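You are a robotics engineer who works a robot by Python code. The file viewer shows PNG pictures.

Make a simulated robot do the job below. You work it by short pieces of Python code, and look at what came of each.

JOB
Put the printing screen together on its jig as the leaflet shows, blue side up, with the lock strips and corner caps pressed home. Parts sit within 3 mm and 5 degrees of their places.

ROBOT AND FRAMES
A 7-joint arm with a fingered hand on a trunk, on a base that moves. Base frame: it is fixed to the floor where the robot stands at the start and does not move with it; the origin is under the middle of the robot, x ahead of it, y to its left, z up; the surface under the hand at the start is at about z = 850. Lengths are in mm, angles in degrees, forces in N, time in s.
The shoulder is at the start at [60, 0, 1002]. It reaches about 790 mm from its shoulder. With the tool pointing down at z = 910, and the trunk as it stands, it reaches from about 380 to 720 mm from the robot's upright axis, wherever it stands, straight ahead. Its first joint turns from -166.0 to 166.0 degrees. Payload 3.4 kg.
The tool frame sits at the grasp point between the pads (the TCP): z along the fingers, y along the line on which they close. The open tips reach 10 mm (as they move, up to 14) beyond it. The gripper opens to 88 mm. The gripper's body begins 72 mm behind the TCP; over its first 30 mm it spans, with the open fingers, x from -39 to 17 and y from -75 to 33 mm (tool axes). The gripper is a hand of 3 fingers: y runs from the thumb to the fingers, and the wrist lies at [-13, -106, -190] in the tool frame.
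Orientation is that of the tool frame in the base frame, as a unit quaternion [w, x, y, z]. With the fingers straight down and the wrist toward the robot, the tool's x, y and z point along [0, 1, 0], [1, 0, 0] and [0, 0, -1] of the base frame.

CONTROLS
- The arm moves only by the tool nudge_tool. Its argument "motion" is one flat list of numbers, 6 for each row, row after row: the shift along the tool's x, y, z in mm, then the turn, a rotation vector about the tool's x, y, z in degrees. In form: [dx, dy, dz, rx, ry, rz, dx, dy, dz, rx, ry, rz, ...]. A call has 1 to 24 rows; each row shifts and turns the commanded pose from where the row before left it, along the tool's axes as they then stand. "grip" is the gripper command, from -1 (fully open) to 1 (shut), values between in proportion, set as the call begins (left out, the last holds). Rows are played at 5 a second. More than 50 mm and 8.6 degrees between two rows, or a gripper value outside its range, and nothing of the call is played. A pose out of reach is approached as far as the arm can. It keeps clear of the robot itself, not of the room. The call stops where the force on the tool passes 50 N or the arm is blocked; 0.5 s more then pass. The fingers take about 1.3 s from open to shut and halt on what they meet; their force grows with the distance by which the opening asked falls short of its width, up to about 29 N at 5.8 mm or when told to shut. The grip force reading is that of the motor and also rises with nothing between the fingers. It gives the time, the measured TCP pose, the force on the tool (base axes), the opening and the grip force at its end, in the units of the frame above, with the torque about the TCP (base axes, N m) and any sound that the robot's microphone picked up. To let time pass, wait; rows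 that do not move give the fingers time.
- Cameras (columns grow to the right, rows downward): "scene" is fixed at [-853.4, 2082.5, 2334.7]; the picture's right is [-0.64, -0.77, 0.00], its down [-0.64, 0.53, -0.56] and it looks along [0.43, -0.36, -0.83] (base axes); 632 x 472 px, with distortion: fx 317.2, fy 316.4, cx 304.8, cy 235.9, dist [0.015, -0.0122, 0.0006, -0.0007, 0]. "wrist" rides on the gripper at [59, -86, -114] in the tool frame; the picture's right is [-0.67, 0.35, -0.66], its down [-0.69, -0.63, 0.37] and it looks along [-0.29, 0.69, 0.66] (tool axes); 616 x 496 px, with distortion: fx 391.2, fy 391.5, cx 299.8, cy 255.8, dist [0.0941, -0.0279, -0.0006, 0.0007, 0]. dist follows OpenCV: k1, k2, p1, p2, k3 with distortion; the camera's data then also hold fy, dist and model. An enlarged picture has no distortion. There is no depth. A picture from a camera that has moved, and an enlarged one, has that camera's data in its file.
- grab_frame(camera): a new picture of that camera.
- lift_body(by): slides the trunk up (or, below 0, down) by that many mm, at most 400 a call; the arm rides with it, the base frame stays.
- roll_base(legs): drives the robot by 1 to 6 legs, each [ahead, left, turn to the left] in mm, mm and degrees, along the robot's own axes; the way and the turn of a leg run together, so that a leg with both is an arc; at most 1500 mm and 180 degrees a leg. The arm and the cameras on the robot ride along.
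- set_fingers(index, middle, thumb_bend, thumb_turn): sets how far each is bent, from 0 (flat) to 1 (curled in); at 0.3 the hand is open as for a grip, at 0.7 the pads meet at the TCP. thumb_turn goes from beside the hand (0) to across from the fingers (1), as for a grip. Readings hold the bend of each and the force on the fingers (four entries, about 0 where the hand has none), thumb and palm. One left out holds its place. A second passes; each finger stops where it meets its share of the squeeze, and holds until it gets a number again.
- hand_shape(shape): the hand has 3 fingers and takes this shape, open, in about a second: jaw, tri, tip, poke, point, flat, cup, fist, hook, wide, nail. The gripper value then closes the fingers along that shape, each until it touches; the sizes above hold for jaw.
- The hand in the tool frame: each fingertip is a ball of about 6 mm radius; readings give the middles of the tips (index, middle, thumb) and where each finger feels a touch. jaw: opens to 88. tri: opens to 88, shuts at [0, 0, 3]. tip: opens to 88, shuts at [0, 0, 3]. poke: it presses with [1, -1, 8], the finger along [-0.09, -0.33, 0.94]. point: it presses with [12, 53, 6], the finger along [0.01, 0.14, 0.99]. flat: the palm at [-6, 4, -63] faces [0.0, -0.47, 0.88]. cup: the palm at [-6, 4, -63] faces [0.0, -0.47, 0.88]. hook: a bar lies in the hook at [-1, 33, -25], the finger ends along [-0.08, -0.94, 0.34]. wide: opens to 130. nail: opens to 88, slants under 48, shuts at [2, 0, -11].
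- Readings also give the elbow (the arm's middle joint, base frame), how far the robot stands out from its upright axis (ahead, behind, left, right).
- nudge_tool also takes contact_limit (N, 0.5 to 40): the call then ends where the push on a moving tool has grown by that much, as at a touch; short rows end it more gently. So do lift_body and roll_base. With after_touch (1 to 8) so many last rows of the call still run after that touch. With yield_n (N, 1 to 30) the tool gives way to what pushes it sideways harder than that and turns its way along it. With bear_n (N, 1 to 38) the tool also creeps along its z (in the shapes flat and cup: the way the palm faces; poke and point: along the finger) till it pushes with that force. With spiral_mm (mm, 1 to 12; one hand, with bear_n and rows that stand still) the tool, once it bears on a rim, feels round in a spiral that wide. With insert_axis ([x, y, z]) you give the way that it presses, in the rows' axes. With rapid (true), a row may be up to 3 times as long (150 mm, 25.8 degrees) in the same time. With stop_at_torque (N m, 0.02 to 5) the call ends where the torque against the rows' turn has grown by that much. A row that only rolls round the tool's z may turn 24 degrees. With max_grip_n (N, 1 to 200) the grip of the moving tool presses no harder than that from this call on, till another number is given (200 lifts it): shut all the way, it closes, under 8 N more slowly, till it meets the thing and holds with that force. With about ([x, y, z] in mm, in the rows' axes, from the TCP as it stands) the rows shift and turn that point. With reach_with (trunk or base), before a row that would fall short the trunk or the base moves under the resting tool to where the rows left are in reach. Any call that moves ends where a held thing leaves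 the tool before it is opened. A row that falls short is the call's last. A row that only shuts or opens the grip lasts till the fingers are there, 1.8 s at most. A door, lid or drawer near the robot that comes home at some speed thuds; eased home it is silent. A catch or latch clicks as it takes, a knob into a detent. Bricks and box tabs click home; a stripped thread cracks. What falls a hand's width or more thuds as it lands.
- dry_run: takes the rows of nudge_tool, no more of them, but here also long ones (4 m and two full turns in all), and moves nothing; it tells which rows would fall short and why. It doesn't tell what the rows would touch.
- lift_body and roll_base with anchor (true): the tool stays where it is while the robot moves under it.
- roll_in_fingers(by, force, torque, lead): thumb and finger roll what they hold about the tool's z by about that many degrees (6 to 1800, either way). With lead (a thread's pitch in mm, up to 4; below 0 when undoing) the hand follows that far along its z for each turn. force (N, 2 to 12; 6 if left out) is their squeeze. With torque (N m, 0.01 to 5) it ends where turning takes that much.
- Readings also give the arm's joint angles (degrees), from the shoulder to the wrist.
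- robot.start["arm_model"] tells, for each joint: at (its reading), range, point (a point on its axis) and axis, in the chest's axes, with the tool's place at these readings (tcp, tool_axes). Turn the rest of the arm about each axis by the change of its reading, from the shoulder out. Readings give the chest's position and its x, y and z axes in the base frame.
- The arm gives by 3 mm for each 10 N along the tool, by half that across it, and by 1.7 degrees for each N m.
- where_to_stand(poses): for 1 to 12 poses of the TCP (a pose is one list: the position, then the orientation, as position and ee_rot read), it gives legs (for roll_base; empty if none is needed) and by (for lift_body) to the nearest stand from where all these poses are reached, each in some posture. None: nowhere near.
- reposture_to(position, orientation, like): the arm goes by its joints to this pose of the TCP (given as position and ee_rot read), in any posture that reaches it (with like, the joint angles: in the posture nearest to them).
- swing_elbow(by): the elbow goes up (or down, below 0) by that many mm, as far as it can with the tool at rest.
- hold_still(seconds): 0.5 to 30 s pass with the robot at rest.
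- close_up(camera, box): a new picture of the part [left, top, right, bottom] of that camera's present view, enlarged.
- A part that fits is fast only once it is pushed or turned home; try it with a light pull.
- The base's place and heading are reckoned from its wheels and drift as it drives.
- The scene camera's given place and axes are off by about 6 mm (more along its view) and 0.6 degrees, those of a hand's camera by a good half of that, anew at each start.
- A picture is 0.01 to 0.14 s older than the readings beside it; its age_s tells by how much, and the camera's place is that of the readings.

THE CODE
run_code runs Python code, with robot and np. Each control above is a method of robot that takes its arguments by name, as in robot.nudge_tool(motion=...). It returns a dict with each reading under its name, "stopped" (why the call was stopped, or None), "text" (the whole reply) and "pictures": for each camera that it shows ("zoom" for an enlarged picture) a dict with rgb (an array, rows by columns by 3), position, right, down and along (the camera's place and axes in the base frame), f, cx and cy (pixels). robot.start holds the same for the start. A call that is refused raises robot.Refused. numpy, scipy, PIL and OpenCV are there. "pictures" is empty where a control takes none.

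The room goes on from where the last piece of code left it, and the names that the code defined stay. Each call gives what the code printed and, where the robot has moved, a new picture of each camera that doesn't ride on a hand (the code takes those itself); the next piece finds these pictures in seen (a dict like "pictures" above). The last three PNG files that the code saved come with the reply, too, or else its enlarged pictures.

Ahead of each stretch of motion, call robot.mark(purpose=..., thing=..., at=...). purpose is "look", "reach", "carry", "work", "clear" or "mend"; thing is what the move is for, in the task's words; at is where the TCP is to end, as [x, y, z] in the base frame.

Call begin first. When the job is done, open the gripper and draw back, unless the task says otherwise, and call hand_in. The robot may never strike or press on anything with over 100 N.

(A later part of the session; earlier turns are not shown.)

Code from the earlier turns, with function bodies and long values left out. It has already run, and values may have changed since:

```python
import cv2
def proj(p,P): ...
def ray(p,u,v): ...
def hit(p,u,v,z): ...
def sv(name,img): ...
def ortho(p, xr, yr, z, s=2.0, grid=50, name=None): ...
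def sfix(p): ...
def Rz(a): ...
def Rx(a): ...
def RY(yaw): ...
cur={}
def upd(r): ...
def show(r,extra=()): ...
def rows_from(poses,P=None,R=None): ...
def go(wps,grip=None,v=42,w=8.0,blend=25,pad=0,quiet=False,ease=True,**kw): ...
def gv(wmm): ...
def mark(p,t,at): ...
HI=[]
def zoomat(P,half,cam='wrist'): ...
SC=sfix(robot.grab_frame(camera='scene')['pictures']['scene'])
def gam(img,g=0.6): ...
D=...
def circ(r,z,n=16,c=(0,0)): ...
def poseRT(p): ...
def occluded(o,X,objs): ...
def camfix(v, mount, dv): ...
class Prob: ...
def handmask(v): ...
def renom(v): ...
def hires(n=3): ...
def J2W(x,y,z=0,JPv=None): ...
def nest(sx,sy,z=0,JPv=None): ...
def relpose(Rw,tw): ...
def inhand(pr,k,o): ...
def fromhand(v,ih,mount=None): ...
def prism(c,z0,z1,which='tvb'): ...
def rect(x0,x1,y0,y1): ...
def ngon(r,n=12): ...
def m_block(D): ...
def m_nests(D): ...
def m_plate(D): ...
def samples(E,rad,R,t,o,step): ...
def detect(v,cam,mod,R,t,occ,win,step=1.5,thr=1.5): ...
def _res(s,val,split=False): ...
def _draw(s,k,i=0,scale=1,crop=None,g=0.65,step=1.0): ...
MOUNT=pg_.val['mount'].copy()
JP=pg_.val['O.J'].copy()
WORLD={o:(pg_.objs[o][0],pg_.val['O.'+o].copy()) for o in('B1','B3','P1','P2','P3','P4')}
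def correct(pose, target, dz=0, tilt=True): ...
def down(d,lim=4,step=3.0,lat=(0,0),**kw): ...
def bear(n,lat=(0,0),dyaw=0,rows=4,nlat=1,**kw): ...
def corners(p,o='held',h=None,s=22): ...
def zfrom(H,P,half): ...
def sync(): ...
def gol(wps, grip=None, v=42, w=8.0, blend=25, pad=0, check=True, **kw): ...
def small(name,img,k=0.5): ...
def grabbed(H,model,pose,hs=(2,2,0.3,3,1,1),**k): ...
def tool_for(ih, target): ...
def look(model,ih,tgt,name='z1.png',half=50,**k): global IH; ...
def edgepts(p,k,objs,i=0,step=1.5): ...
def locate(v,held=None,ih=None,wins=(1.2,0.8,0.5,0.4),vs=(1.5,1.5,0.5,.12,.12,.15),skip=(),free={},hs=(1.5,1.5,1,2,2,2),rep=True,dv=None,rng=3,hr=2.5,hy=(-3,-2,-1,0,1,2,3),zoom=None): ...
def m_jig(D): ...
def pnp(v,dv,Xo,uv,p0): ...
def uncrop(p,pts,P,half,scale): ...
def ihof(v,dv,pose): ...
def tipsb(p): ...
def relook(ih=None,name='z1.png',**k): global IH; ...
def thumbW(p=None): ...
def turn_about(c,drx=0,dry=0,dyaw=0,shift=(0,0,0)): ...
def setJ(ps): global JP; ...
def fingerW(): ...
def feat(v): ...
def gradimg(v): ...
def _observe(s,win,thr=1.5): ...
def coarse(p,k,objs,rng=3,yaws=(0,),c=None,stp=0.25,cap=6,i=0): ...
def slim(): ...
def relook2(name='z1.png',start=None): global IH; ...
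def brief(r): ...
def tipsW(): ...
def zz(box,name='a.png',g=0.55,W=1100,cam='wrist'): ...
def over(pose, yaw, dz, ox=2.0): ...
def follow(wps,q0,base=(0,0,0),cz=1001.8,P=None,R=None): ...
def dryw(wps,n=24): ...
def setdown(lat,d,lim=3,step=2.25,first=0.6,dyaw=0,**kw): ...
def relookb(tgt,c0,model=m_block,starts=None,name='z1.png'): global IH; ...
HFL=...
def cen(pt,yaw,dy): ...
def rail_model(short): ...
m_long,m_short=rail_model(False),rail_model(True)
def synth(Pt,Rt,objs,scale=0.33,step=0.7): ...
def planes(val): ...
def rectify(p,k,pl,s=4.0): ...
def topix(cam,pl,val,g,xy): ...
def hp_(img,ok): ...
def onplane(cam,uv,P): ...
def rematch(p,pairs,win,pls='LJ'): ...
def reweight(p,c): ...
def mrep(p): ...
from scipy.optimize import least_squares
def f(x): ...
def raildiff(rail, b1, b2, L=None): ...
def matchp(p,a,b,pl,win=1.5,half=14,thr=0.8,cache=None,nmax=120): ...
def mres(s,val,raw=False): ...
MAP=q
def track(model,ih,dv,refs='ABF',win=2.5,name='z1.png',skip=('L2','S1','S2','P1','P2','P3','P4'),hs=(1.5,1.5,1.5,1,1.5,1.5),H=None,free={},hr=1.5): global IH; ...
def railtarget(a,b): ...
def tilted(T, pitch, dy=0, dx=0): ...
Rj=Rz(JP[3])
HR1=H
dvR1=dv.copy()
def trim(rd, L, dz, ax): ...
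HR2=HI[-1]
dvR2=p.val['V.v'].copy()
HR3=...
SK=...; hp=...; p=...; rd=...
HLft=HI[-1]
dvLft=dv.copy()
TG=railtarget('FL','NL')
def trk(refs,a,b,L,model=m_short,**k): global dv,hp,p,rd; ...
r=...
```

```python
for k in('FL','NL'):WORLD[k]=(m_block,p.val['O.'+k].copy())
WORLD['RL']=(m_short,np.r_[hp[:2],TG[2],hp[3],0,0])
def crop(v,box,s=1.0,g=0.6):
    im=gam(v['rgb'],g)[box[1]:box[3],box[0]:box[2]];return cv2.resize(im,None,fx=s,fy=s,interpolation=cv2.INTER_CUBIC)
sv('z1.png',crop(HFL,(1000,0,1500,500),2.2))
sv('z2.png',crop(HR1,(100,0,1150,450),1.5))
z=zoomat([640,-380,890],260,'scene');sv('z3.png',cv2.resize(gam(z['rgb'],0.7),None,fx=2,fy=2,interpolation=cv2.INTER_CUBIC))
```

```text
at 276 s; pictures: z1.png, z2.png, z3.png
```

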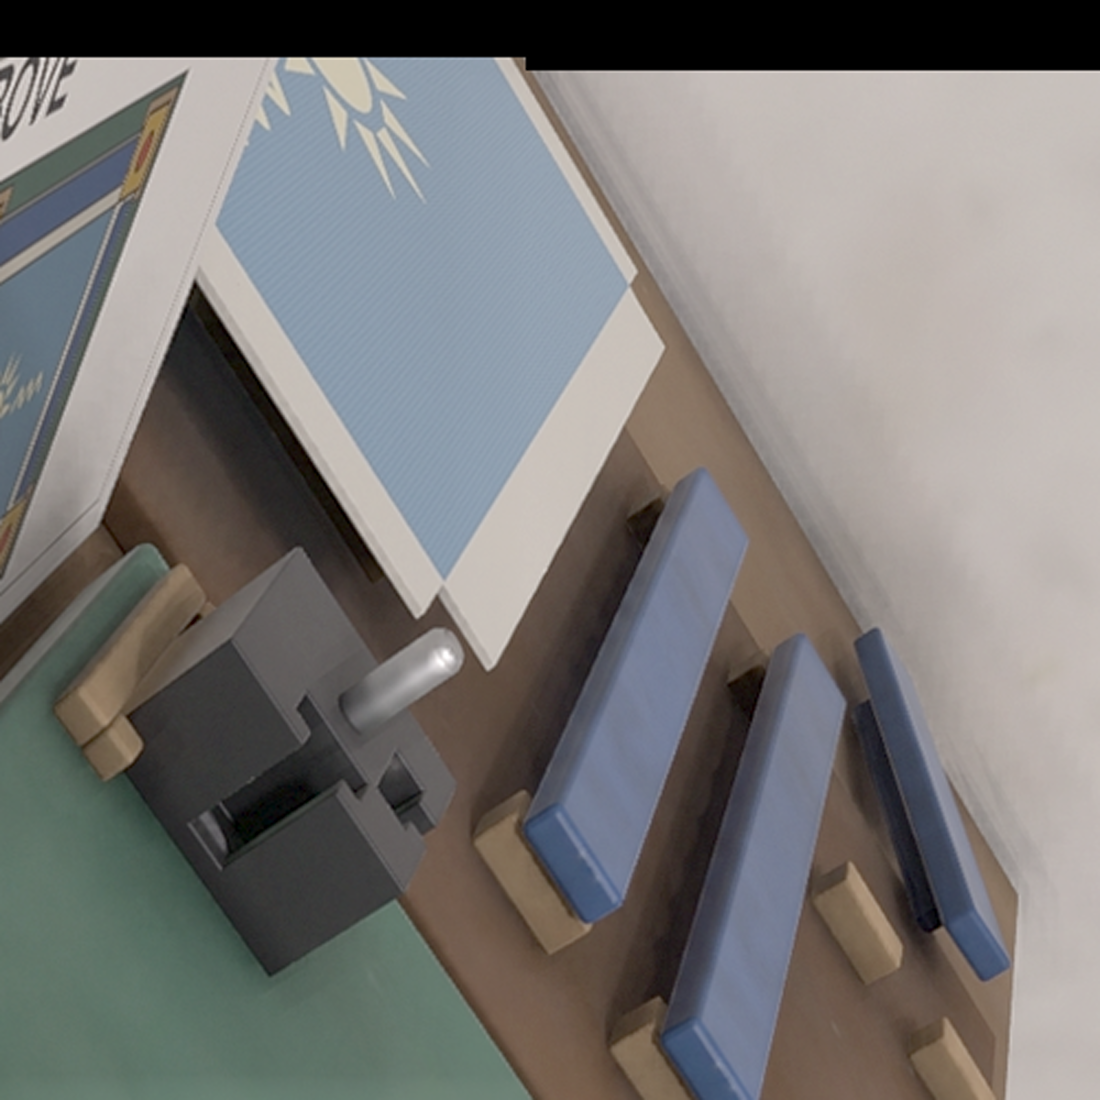

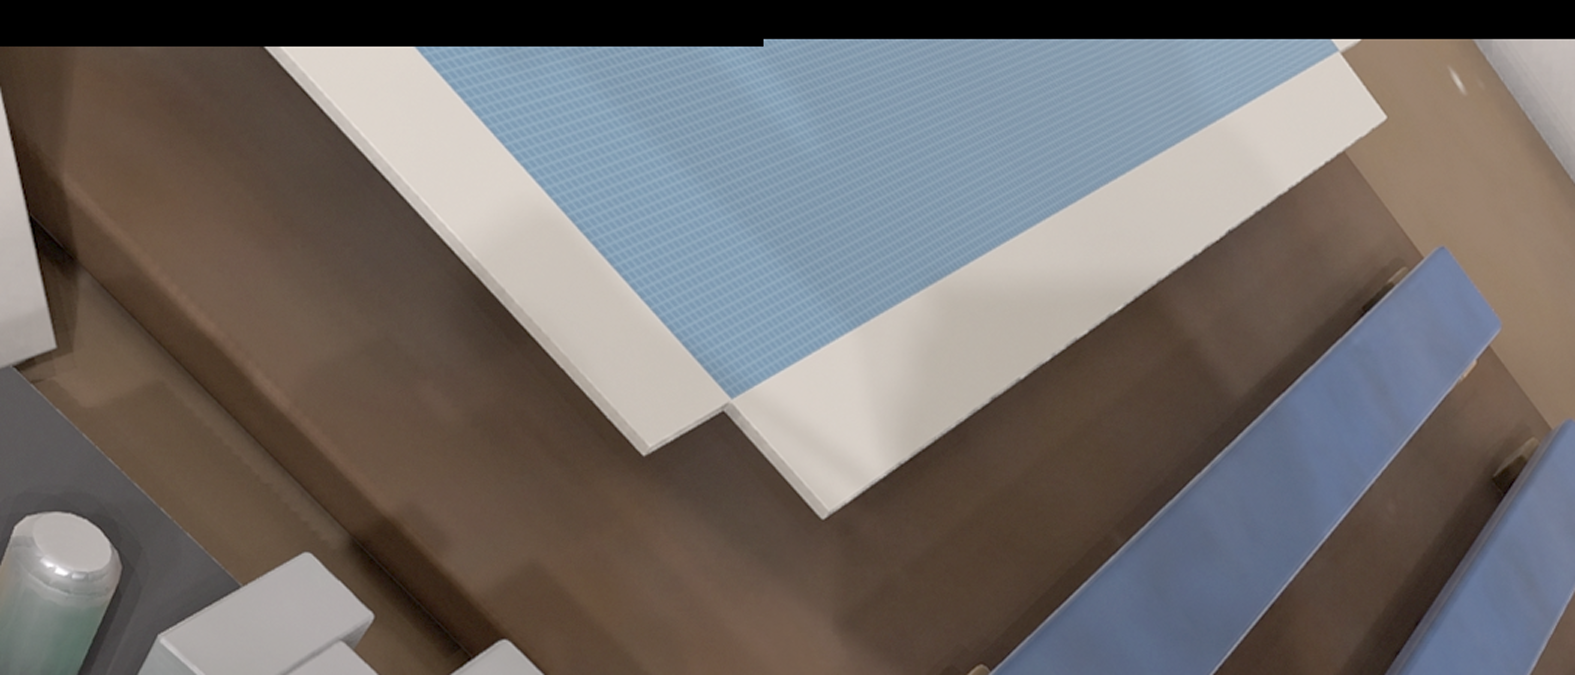

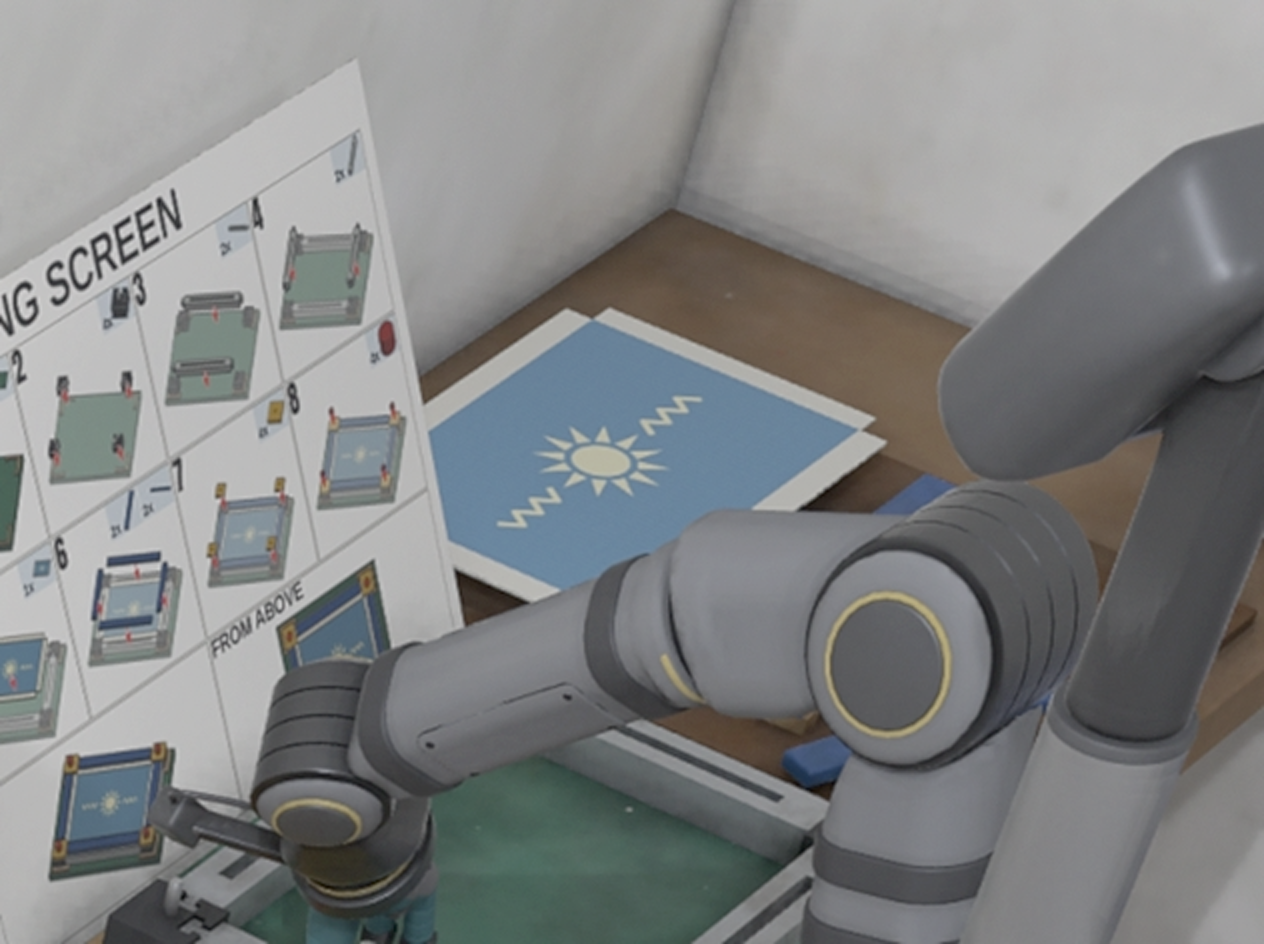

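```python
u=locate(HR3,dv=dvR2,skip=SK,rng=2.5);dvR3=u.val['V.v'].copy()
cR1=camfix(HR1,MOUNT,dvR1);cR2=camfix(HR2,MOUNT,dvR2);cR3=camfix(HR3,MOUNT,dvR3);cF=camfix(HFL,MOUNT,MAP.val['V.F'])
def tri2(obs):
    A=np.zeros((3,3));b=np.zeros(3)
    for c,uv in obs:
        d=ray(c,*uv);M=np.eye(3)-np.outer(d,d);A+=M;b+=M@c['position']
    X=np.linalg.solve(A,b);return X,[np.round(np.linalg.norm(proj(c,X)[0]-uv),1) for c,uv in obs]
f1=lambda x,y:(1000+x/2.2,y/2.2);f2=lambda x,y:(100+x/1.5,y/1.5);f3=lambda x,y:(x/0.6,y/0.6)
pts={'blueNL':[(cF,f1(444,577)),(cR1,f2(733,399)),(cR3,f3(313,225))],'blueNR':[(cF,f1(629,285)),(cR1,f2(1339,52)),(cR3,f3(561,72))],
'nearL':[(cF,f1(496,664)),(cR1,f2(827,512)),(cR3,f3(349,265))],'nearR':[(cF,f1(665,347)),(cR1,f2(1386,117)),(cR3,f3(578,96))],'leftN':[(cF,f1(424,611)),(cR1,f2(649,447)),(cR3,f3(281,244))],'rightN':[(cF,f1(637,272)),(cR3,f3(569,65))]}
for k,o in pts.items():print(k,*tri2(o))
# finger hubs in the tool frame
def toolpt(v,uv,x):
    c=camfix(v,MOUNT,np.zeros(6));o=v['tR'].T@(c['position']-v['tP']);d=v['tR'].T@ray(c,*uv);return o+d*(x-o[0])/d[0]
sv('z1.png',crop(HR3,(650,500,1350,1320),1.3))
sv('z2.png',crop(HI[69],(700,600,1350,1480),1.2))
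sv('z3.png',crop(HI[70],(600,480,1350,1380),1.2))
print(HR3['tips'],HI[69]['tips'],HI[70]['tips'])
```

```text
V.v [-0.64  3.36  0.17  0.03  0.04  0.03] +- [0.15 0.14 0.15 0.1  0.09 0.05]
v/J:4,0.21 v/NR:57,0.09 v/FR:104,0.13 v/RR:300,0.03
blueNL [ 559.98 -268.86  882.8 ] [np.float64(0.7), np.float64(2.4), np.float64(1.7)]
blueNR [ 589.   -516.55  883.06] [np.float64(0.3), np.float64(0.9), np.float64(0.4)]
nearL [ 542.47 -270.36  882.68] [np.float64(0.7), np.float64(0.4), np.float64(1.6)]
nearR [ 571.95 -516.56  883.55] [np.float64(0.4), np.float64(1.0), np.float64(1.5)]
leftN [ 557.88 -251.41  882.41] [np.float64(0.7), np.float64(1.3), np.float64(2.3)]
rightN [ 591.17 -529.96  883.84] [np.float64(0.8), np.float64(1.3)]
[[5.2, 26.3, 3.4], [-8.7, 27.5, 3.6], [-0.1, -26.9, 3.3]] [[5.7, -1.2, -14.4], [-7.4, -6.0, -13.7], [-26.2, -23.9, -5.2]] [[5.3, 38.6, 3.5], [-9.4, 39.0, 3.6], [-0.9, -39.4, 3.1]]
at 276 s; pictures: z1.png, z2.png, z3.png
```

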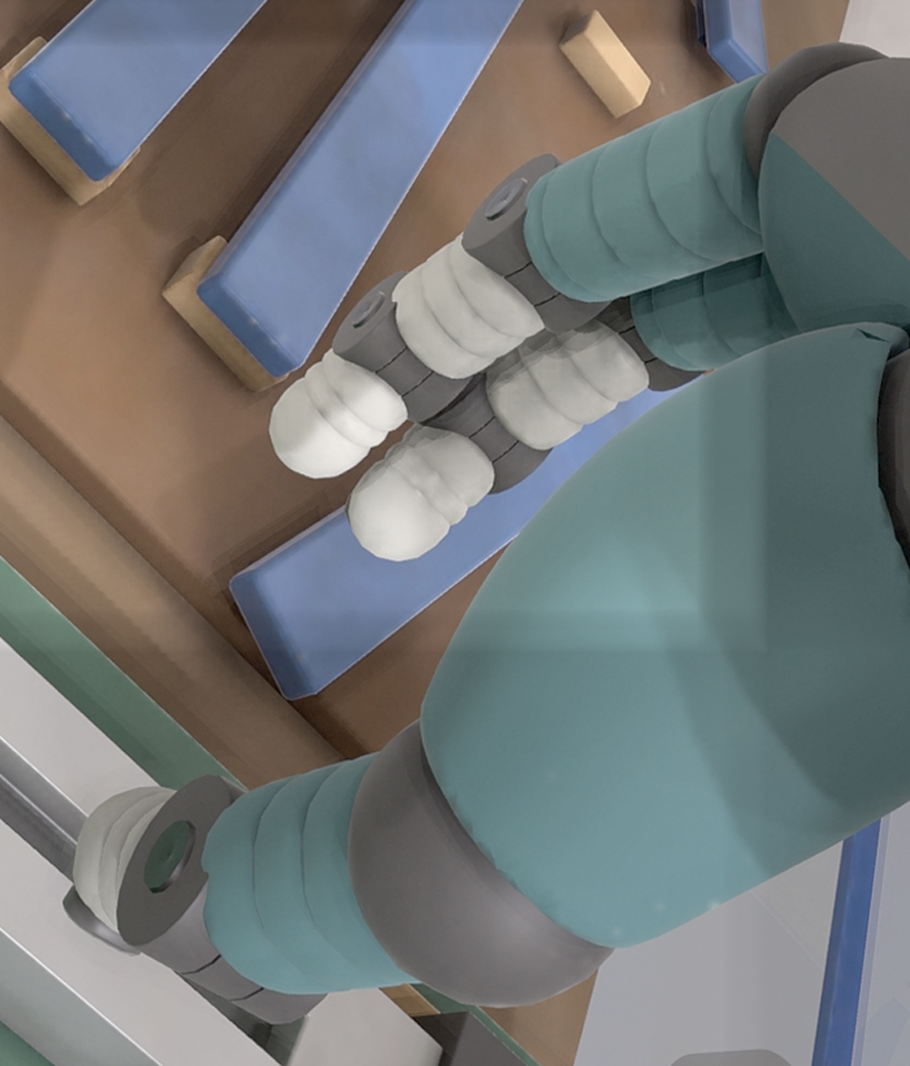

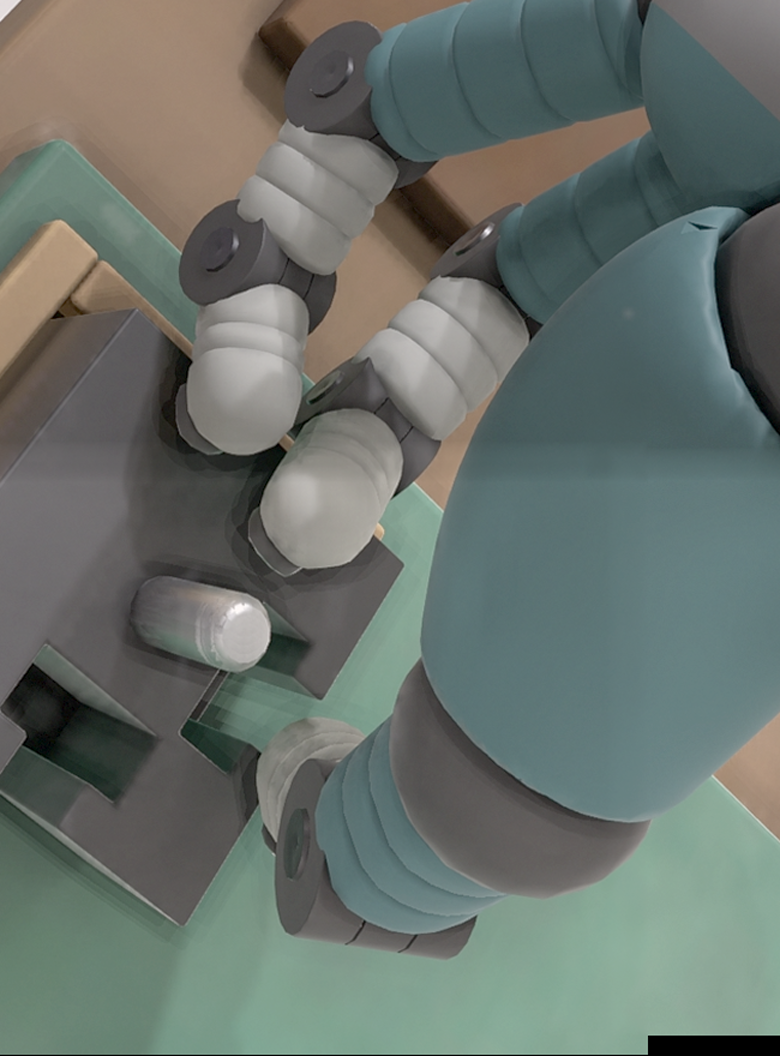

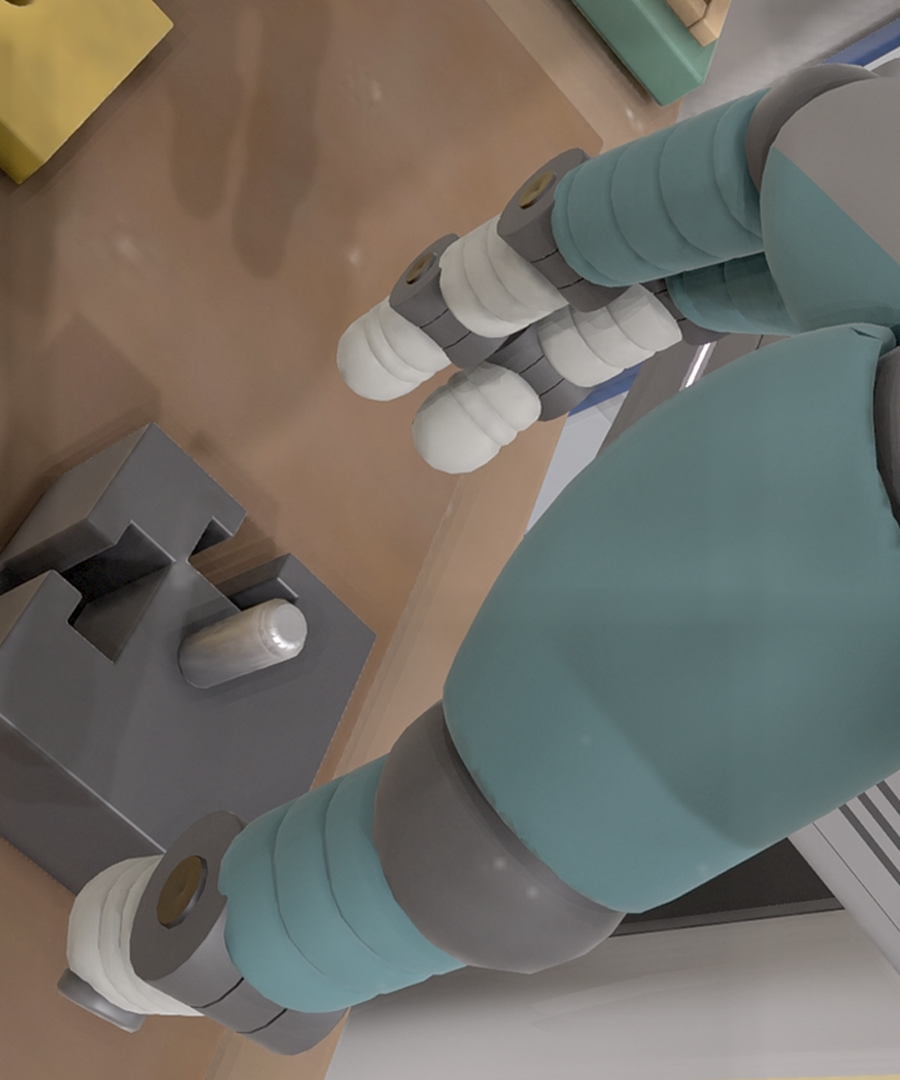

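```python
for v,L in[(HR3,[(933,735),(1038,652),(779,1158)]),(HI[70],[(950,703),(1048,638),(750,1220)]),(HI[69],[(884,808),(977,662)])]:
    print(v['tips'][0],v['tips'][2],[toolpt(v,uv,x).round(1) for uv,x in zip(L,(13.5,16,8))])
o1=gam(ortho(cR3,(330,720),(-700,-200),876,s=2.4,grid=20),0.65)
sv('z1.png',o1)
cL=camfix(HLft,MOUNT,dvLft)
sv('z2.png',gam(ortho(cF,(330,720),(-700,-200),876,s=2.4,grid=20),0.65))
```

```text
[5.2, 26.3, 3.4] [-0.1, -26.9, 3.3] [array([13.5, 32.1, -9.5]), array([ 16. ,  33. , -31.4]), array([  8. , -34. , -13.6])]
[5.3, 38.6, 3.5] [-0.9, -39.4, 3.1] [array([13.5, 39.9, -9.4]), array([ 16. ,  35.6, -32.2]), array([  8. , -41. , -13.9])]
[5.7, -1.2, -14.4] [-26.2, -23.9, -5.2] [array([13.5, 17.7, -6.9]), array([ 16. ,  42. , -16.3])]
at 276 s; pictures: z1.png, z2.png
```

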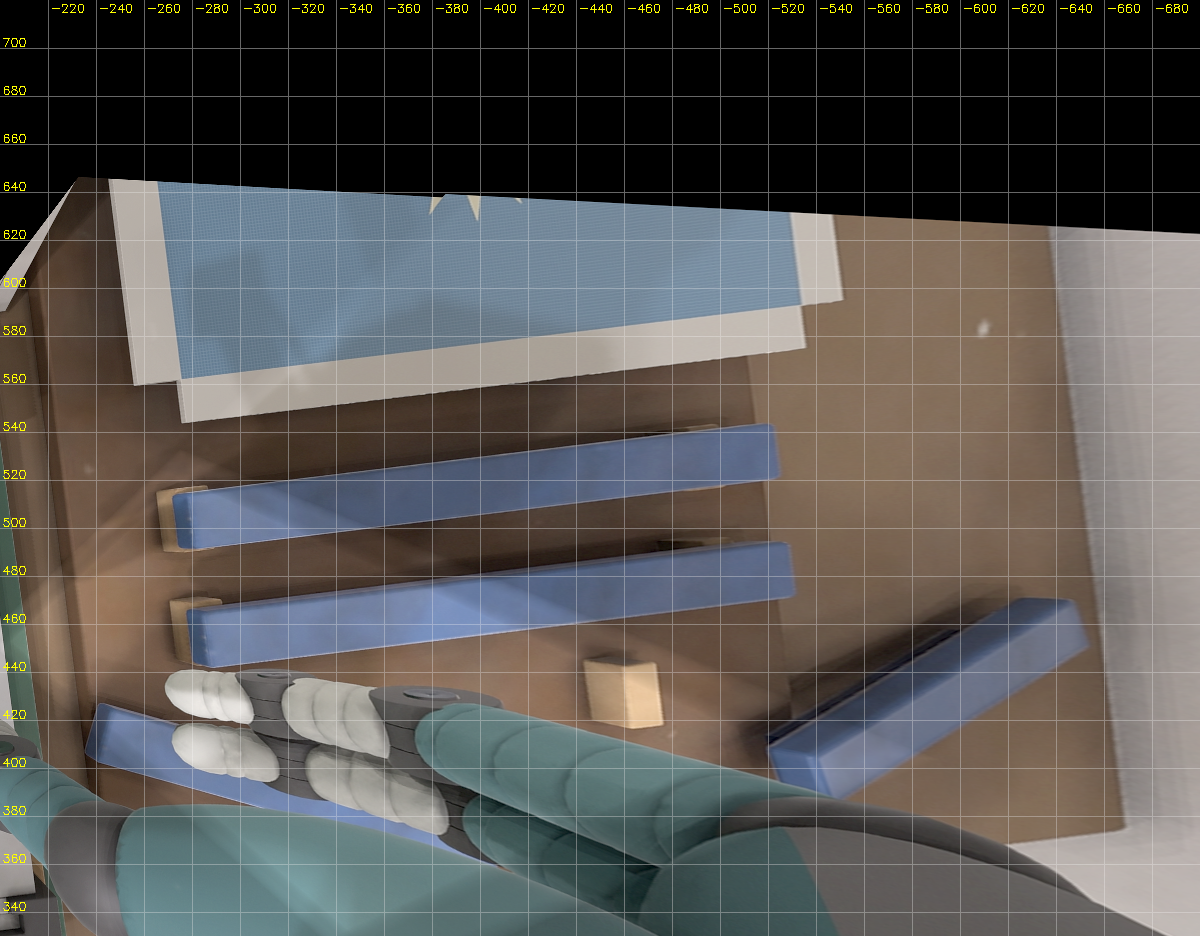

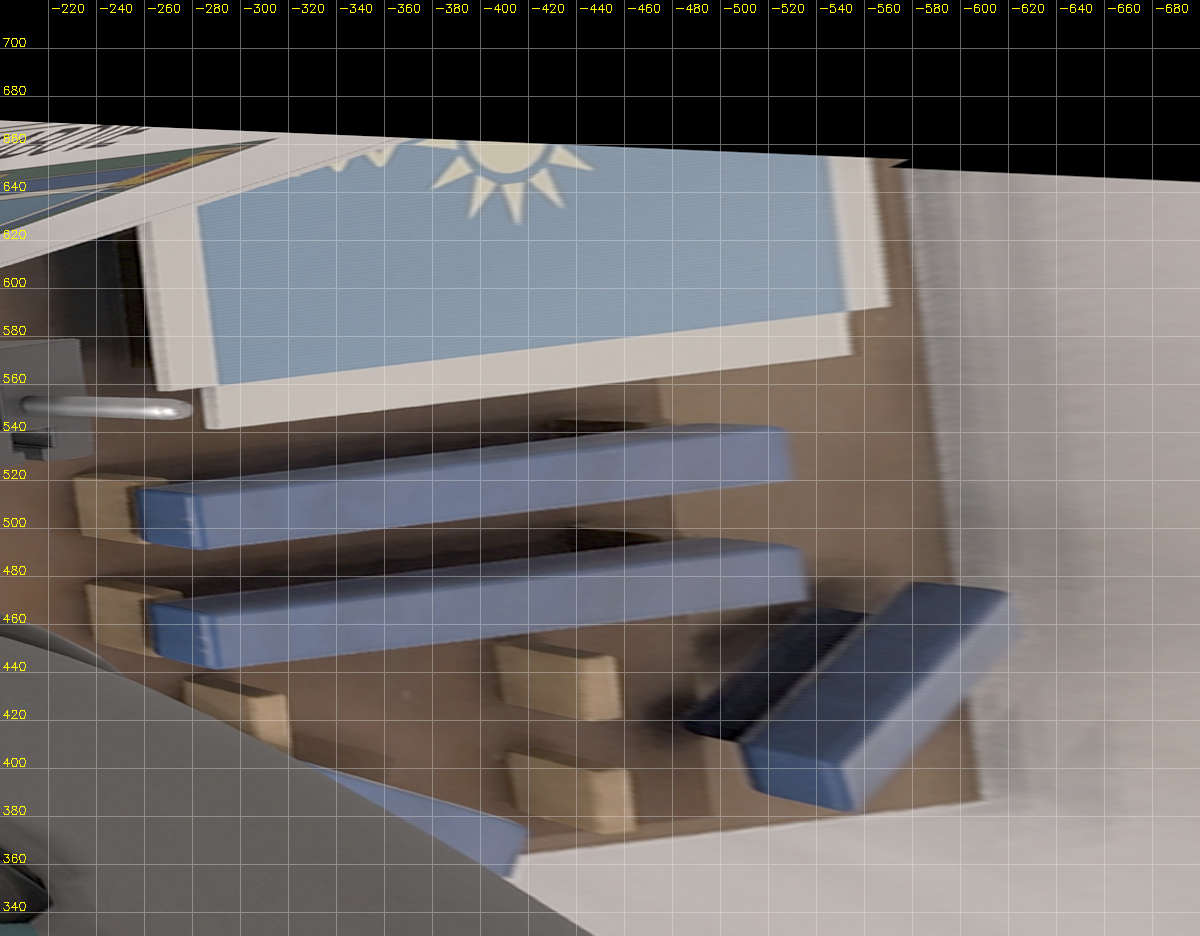

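```python
print('pedestal corner',hit(cF,*f1(378,582),858))
ME=np.array([557.2,-393.5,882.0]);MY=6.7
def TR(yaw,al): return RY(yaw)@Rx(-(90-al))
def mp(s,z,y=0): return np.r_[(ME+Rz(MY)@[s,y,0])[:2],z]
def meshpath(al=55,al2=55):
    Rp=TR(MY,al);Rq=TR(JP[3],al2)
    K=[(mp(-40,950),Rp),(mp(20,884),Rp),(mp(30,980),Rp),(mp(30,1090),Rp),(mp(-95,1095),Rp),(J2W(-20,0,225),Rq),(J2W(7,0,190),Rq)]
    for th in(45,30,15,6):K.append((J2W(100-188*np.cos(np.radians(th)),0,22+188*np.sin(np.radians(th))),Rq))
    K.append((J2W(-95,0,45),TR(JP[3],85)));return K
def drykeys(K,base,start=None,dz=0):
    Pc,Rc=sync();b0=np.array([22.4,206.9,0]);o=np.array([base[0],base[1],dz])-b0
    ps=(start or [])+[(P-o,R) for P,R in K]
    return robot.dry_run(motion=rows_from(ps,Pc,Rc))['text'].split('\nfingertips')[0]
st=[(cur['P']+[0,0,70],cur['R']),(np.array([480,100,960.]),RY(-30))]
print(cur['r']['chest position'],cur['r']['trunk travel left (down, up)'] if 'trunk travel left (down, up)' in cur['r'] else '')
for b in[(-100,-150),(-150,-150),(-170,-160),(-130,-100),(-60,-150)]:
    print(b,drykeys(meshpath(),b,st)[:330])
```

```text
pedestal corner [ 566.34 -315.52  858.  ]
[22.2, 204.0, 980.6] [-453.0, 137.0]
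(-100, -150) would fall short: row 12, 13, 14 (row 12: joint 4 at its end (1 is at the shoulder); short by 37.0 mm and 0.0 degrees; another posture of the arm reaches the last pose; with reach_with the robot looks for a place from which the rows are in reach)
(-150, -150) would fall short: row 6 (row 6: the arm is stretched; short by 56.0 mm and 0.0 degrees; another posture of the arm reaches the last pose; with reach_with the robot looks for a place from which the rows are in reach)
(-170, -160) would fall short: row 6 (row 6: the arm is stretched; short by 97.0 mm and 0.0 degrees; another posture of the arm reaches the last pose; with reach_with the robot looks for a place from which the rows are in reach)
(-130, -100) would fall short: row 6, 12, 13 (row 6: the arm is stretched; short by 86.0 mm and 0.0 degrees; another posture of the arm reaches the last pose; with reach_with the robot looks for a place from which the rows are in reach)
(-60, -150) would fall short: row 11, 12, 13, 14 (row 11: joint 4 at its end (1 is at the shoulder); short by 28.0 mm and 0.0 degrees; another posture of the arm reaches the last pose; with reach_with the robot looks for a place from which the rows are in reach)
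at 276 s; pictures: scene
```

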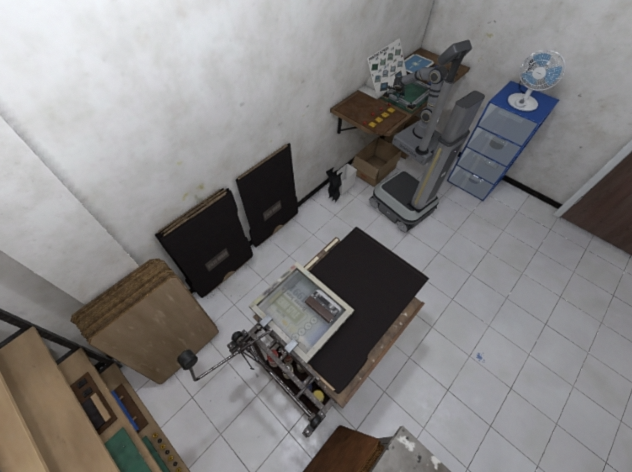

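```python
S=sfix(seen['scene']) if 'dist' in seen['scene'] else SC
print(hit(S,965/2,398/2,0))
A=hit(S,965/2,398/2,0)
for z in(800,900,1000,1100,1200):print(z,proj(S,[A[0],A[1],z])[0]*2)
z=robot.close_up(camera='scene',box=[420,20,590,210])['pictures']['zoom'];sv('z1.png',cv2.resize(z['rgb'],None,fx=2,fy=2,interpolation=cv2.INTER_CUBIC))
sv('z2.png',crop(HI[70],(1100,0,1848,700),1.3))
def meshpath(al=55,al2=55):
    Rp=TR(MY,al);Rq=TR(JP[3],al2)
    K=[(mp(-40,950),Rp),(mp(20,884),Rp),(mp(25,980),Rp),(mp(-15,1055),Rp),(mp(-125,1095),Rp),(J2W(-20,0,225),Rq),(J2W(7,0,190),Rq)]
    for th in(45,30,15,6):K.append((J2W(100-188*np.cos(np.radians(th)),0,22+188*np.sin(np.radians(th))),Rq))
    K.append((J2W(-95,0,45),TR(JP[3],85)));return K
for b in[(-140,-150),(-150,-150),(-160,-150)]:
    print(b,drykeys(meshpath(),b,st)[:330])
```

```text
[-395.5  -474.28    0.  ]
800 [1064.03  258.17]
900 [1080.36  235.01]
1000 [1097.85  210.15]
1100 [1116.62  183.4 ]
1200 [1136.77  154.57]
(-140, -150) every row is in reach
(-150, -150) every row is in reach
(-160, -150) every row is in reach
at 276 s; pictures: scene, z1.png, z2.png
```

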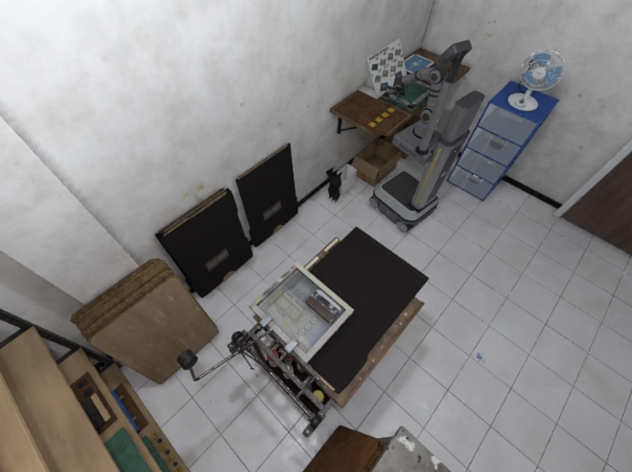

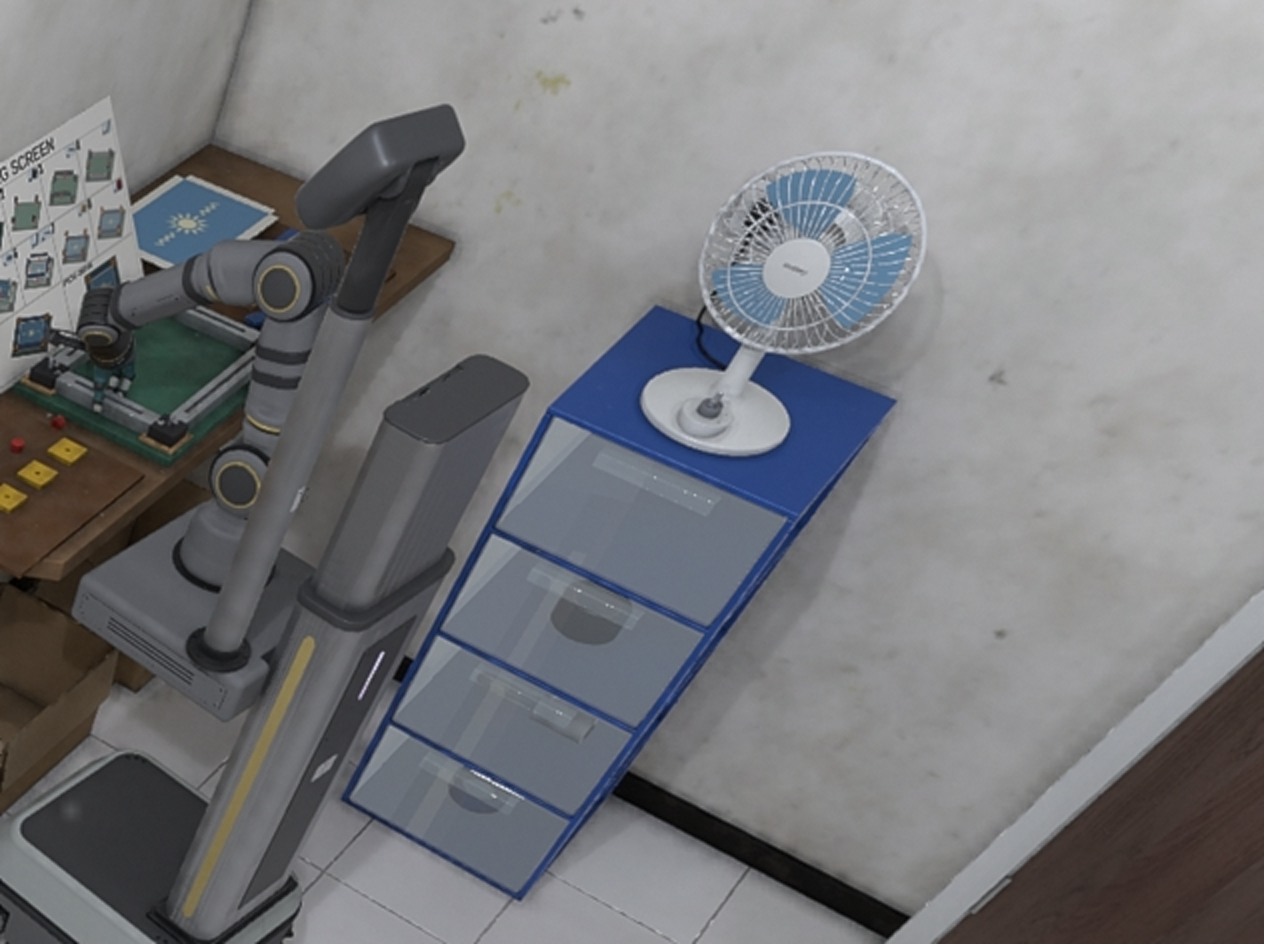

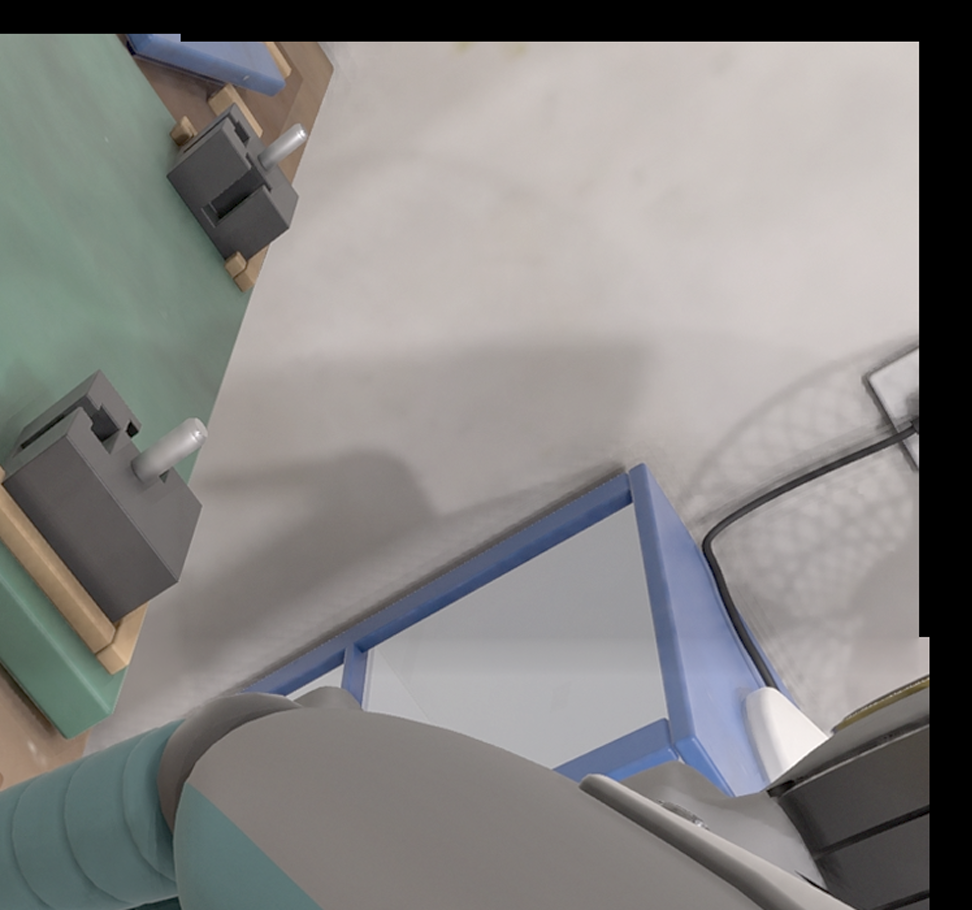

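```python
mark('clear','short rail',cur['P']+[0,0,70])
r=upd(robot.nudge_tool(motion=[0.0]*6,grip=gv(42)));brief(r)
if r['gripper_width']>36:
    r=gol([(cur['P']+[0,0,75],cur['R'])],v=34)
    Rp=TR(MY,55);Pg=mp(-18,916)
    mark('reach','mesh',Pg)
    r=upd(robot.roll_base(legs=[[-169,-349,0]]));show(r,('robot x, y, heading',))
    if not r['stopped']:
        r=gol([(np.array([400,-340,965.]),TR(-25,70)),(Pg+[-20,0,22],Rp),(Pg,Rp)],grip=gv(30),pad=1)
        H=hires();HM1=H
        sv('z1.png',cv2.resize(gam(H['rgb'],0.7),None,fx=0.65,fy=0.65,interpolation=cv2.INTER_AREA))
```

```text
t 277.8 F [0.7, -0.2, -0.7] T [-0.03, 0.02, 0.01] ff [0.0, 0.0] 0.0 bend [0.51, 0.52, 0.5, 1.0] tips [[4.6, 26.7, 2.5], [-8.6, 27.3, 3.2], [-0.4, -28.0, 1.6]] touch None None
t 279.1 P [409.9, 114.0, 954.6] yaw -82.08 tilt [-0.67  1.45] F [0.0, -0.7, -0.7] T [-0.01, 0.0, 0.01] w 42.6 gf 0.1 stop: None
   | joints allow a turn about the tool's z of: [120.0, -260.0]
   aim [408.4 113.6 956.7] rows 4 joints [-6.5, -5.7, -2.9, 120.3, -40.9, 69.0, 101.0]
t 281.6 P [231.8, -238.4, 955.2] yaw -82.54 tilt [-0.67  1.45] F [-0.7, -0.9, -0.5] T [-0.02, 0.01, 0.04] w 42.6 gf 0.1 stop: None
   | robot x, y, heading: [-147.1, -146.4, -1.5]
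t 285.1 P [538.1, -396.6, 917.6] yaw 6.75 tilt [  4.28 -34.79] F [-0.4, 0.6, 0.3] T [0.03, 0.01, -0.03] w 28.4 gf 0.0 stop: None
   | joints allow a turn about the tool's z of: [10.0, -30.0]
   aim [ 539.32 -395.6   916.  ] rows 15 joints [65.8, 84.3, 87.8, 62.2, -52.6, 21.9, -33.0]
at 285 s; pictures: scene, z1.png
```

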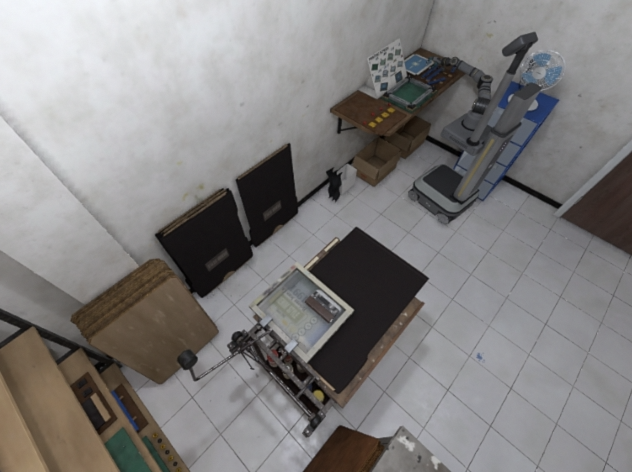

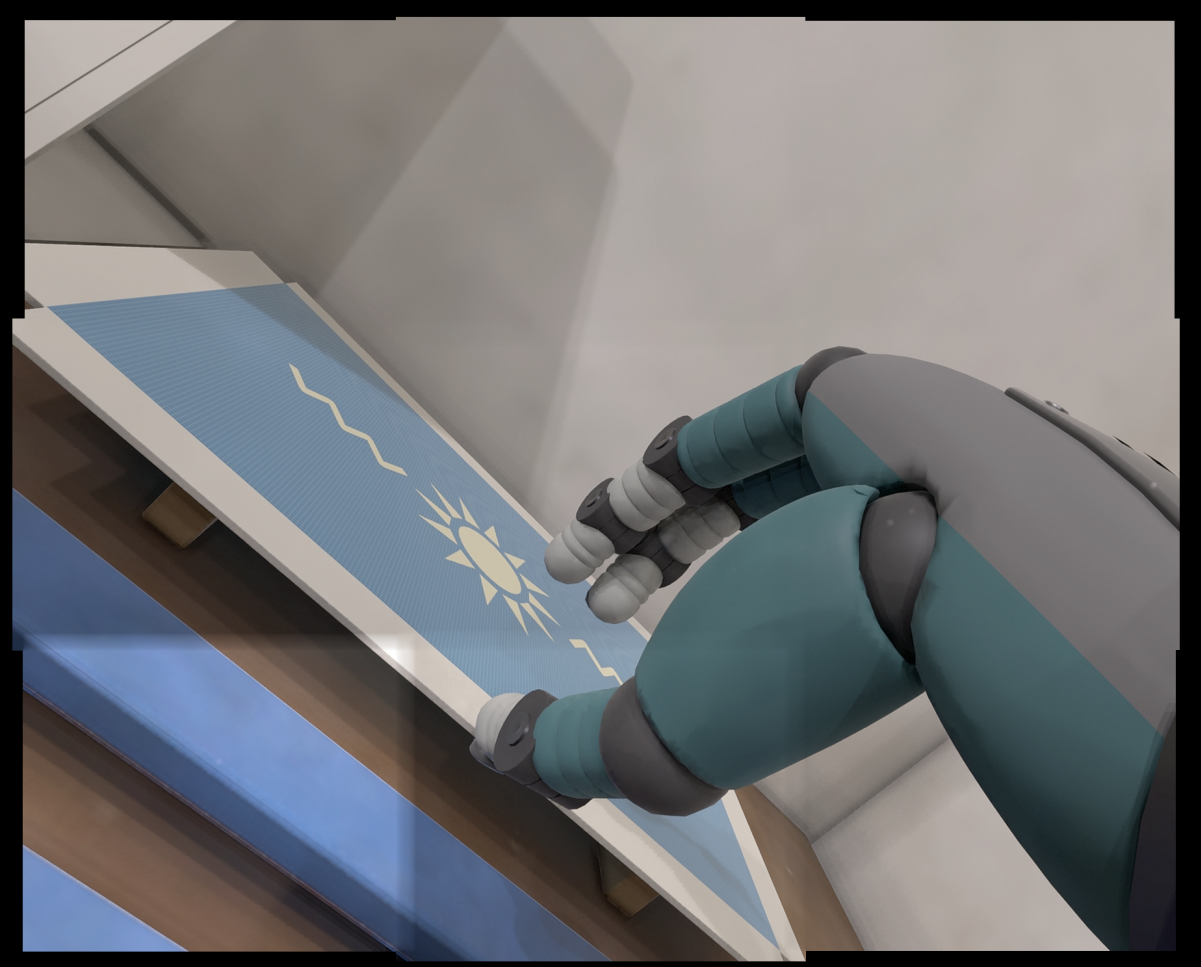

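```python
print(cur['r']['elbow'],cur['r']['fingertips'])
D.update(ma=125.,mb=85.,mh=17.5,mt=2.,qw=11.,ql=125.,qt=8.,rq=0.8)
def m_mesh(D):
    a,b,h,t=D['ma'],D['mb'],D['mh'],D['mt']
    c=[(b+h,-a),(b+h,a),(b,a),(b,a+h),(-b,a+h),(-b,a),(-b-h,a),(-b-h,-a),(-b,-a),(-b,-a-h),(b,-a-h),(b,-a)]
    E=prism(c,-t,0,'tb')
    for p0,p1 in zip(rect(-b,b,-a,a),np.roll(rect(-b,b,-a,a),-1,0)):E.append([(*p0,0),(*p1,0),(0,0,1),(0,0,1)])
    return np.array(E,float),np.array([((-b-h,-a,-t),(b+h,a,0)),((-b,-a-h,-t),(b,a+h,0))],float),0.0
def m_strip0(D):
    w,L,t=D['qw'],D['ql'],D['qt'];return np.array(prism(rect(-w,w,-L,L),-t,0),float),np.array([((-w,-L,-t),(w,L,0))],float),D['rq']
cM=camfix(HM1,MOUNT,np.zeros(6));g=lambda x,y:(x/0.65,y/0.65)
for nm,uv in[('blueNL',(46,307)),('blueFL',(289,284)),('leftF',(253,251)),('farL',(298,283))]:print(nm,hit(cM,*g(*uv),883))
Xo=[(-85,125,0),(85,125,0),(85,142.5,0),(0,0,0)]
print('sun',hit(cM,*g(490,559),883))
```

```text
[42.2, -368.1, 1006.8] [[5.6, 20.0, 4.0], [-9.3, 21.3, 2.7], [-0.1, -22.2, 1.3]]
blueNL [ 558.71 -276.79  883.  ]
blueFL [ 734.25 -257.81  883.  ]
leftF [ 728.83 -240.35  883.  ]
farL [ 748.5  -256.19  883.  ]
sun [ 658.74 -392.23  883.  ]
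at 285 s; pictures: none, as the robot has not moved
```

```python
q=Prob()
for k,h,d in[('1',HR1,dvR1),('2',HR2,dvR2),('3',HR3,dvR3),('F',HFL,MAP.val['V.F'])]:
    q.view(k,h,(0.2,0.2,0.2,.06,.06,.06));q.val['V.'+k]=np.array(d,float);q.pri['V.'+k]=np.array(d,float)
for k in('FR','NR','J','RF'):q.obj(k,*WORLD[k],sig=0,views=['1','2','3','F'] if k!='RF' else ['1','2','3'])
q.obj('M',m_mesh,[659,-381.6,883,6.7],sig=(3,3,2,1,0.3,0.3))
q.obj('Q1',m_strip0,[516.8,-399.5,877,6.7],sig=(3,3,3,1,0,0));q.obj('Q2',m_strip0,[467.5,-405,877,6.7],sig=(3,3,3,1,0,0))
q.dims(['ma','mh','mt','qw','ql','qt'],1.5)
q.solve((3,2,1.2,0.7,0.5));q.report(('O.M','O.Q','D.'))
Xo=np.array([(-85,125,0),(85,125,0),(85,142.5,0),(102.5,125,0),(0,0,0)],float);uv=np.array([g(46,307),g(289,284),g(253,251),g(298,283),g(490,559)])
Rm,tm=poseRT(q.val['O.M'])
s=least_squares(lambda x:np.r_[(proj(camfix(HM1,MOUNT,np.r_[x[:3],0,0,x[3]]),Xo@Rm.T+tm)-uv).ravel(),x[2]/0.2],np.zeros(4));print(s.x,np.abs(s.fun).max())
q.view('M',HM1,(8,8,0.8,.15,.15,1));q.val['V.M']=np.r_[s.x[:3],0,0,s.x[3]];q.dims(['mb'],1.5)
q.solve((2,1.2,0.7,0.5));q.report(('V.M','O.M','O.Q','D.'))
sv('z1.png',q.draw('M',scale=0.6));sv('z2.png',q.draw('3',scale=0.6))
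```

```text
O.M [ 659.   -383.12  881.08    6.74   -0.52    0.05] +- [0.19 1.35 0.24 0.03 0.07 0.1 ]
O.Q1 [ 517.17 -397.43  877.08    6.85    0.      0.  ] +- [0.08 0.51 0.22 0.03 0.   0.  ]
O.Q2 [ 467.75 -403.88  876.97    6.9     0.      0.  ] +- [0.11 0.58 0.25 0.04 0.   0.  ]
D.ma [124.63] +- [1.34]
D.mh [17.46] +- [0.06]
D.mt [0.02] +- [0.08]
D.qw [11.97] +- [0.04]
D.ql [125.71] +- [0.32]
D.qt [7.68] +- [0.13]
1/FR:85,0.06 1/NR:28,0.13 1/RF:15,0.01 1/M:200,0.03 1/Q1:144,0.06 1/Q2:135,0.06 2/FR:132,0.04 2/NR:68,0.05 2/RF:23,0.03 2/M:168,0.03 2/Q1:138,0.03 2/Q2:127,0.06 3/FR:120,0.17 3/NR:58,0.05 3/J:4,0.05 3/M:240,0.04 3/Q1:148,0.05 3/Q2:137,0.06 F/FR:193,0.12 F/J:196,0.06 F/M:147,0.13 F/Q1:147,0.07 F/Q2:145,0.11
[ 0.56  6.3  -1.95  0.94] 9.727806718665844
O.M [ 659.19 -383.14  880.3     6.8    -0.19    0.05] +- [1.35 1.36 0.34 0.03 0.11 0.1 ]
O.Q1 [ 517.17 -397.46  877.08    6.85    0.      0.  ] +- [0.08 0.51 0.22 0.03 0.   0.  ]
O.Q2 [ 467.75 -403.87  876.97    6.89    0.      0.  ] +- [0.11 0.57 0.25 0.04 0.   0.  ]
D.ma [124.62] +- [1.34]
D.mh [17.51] +- [0.06]
D.mt [0.01] +- [0.06]
D.qw [11.97] +- [0.04]
D.ql [125.72] +- [0.32]
D.qt [7.67] +- [0.13]
V.M [-1.31  4.33 -0.31 -0.14  0.08  0.58] +- [1.25 1.03 0.67 0.11 0.14 0.17]
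D.mb [84.99] +- [1.34]
1/FR:85,0.06 1/NR:27,0.11 1/RF:15,0.01 1/M:205,0.02 1/Q1:144,0.06 1/Q2:135,0.06 2/FR:132,0.04 2/NR:68,0.06 2/RF:23,0.03 2/M:168,0.02 2/Q1:139,0.03 2/Q2:127,0.06 3/FR:120,0.16 3/NR:58,0.05 3/J:4,0.03 3/M:240,0.02 3/Q1:148,0.07 3/Q2:137,0.06 F/FR:193,0.11 F/J:196,0.06 F/M:145,0.67 F/Q1:147,0.08 F/Q2:145,0.11 M/M:166,0.04
at 285 s; pictures: z1.png, z2.png
```

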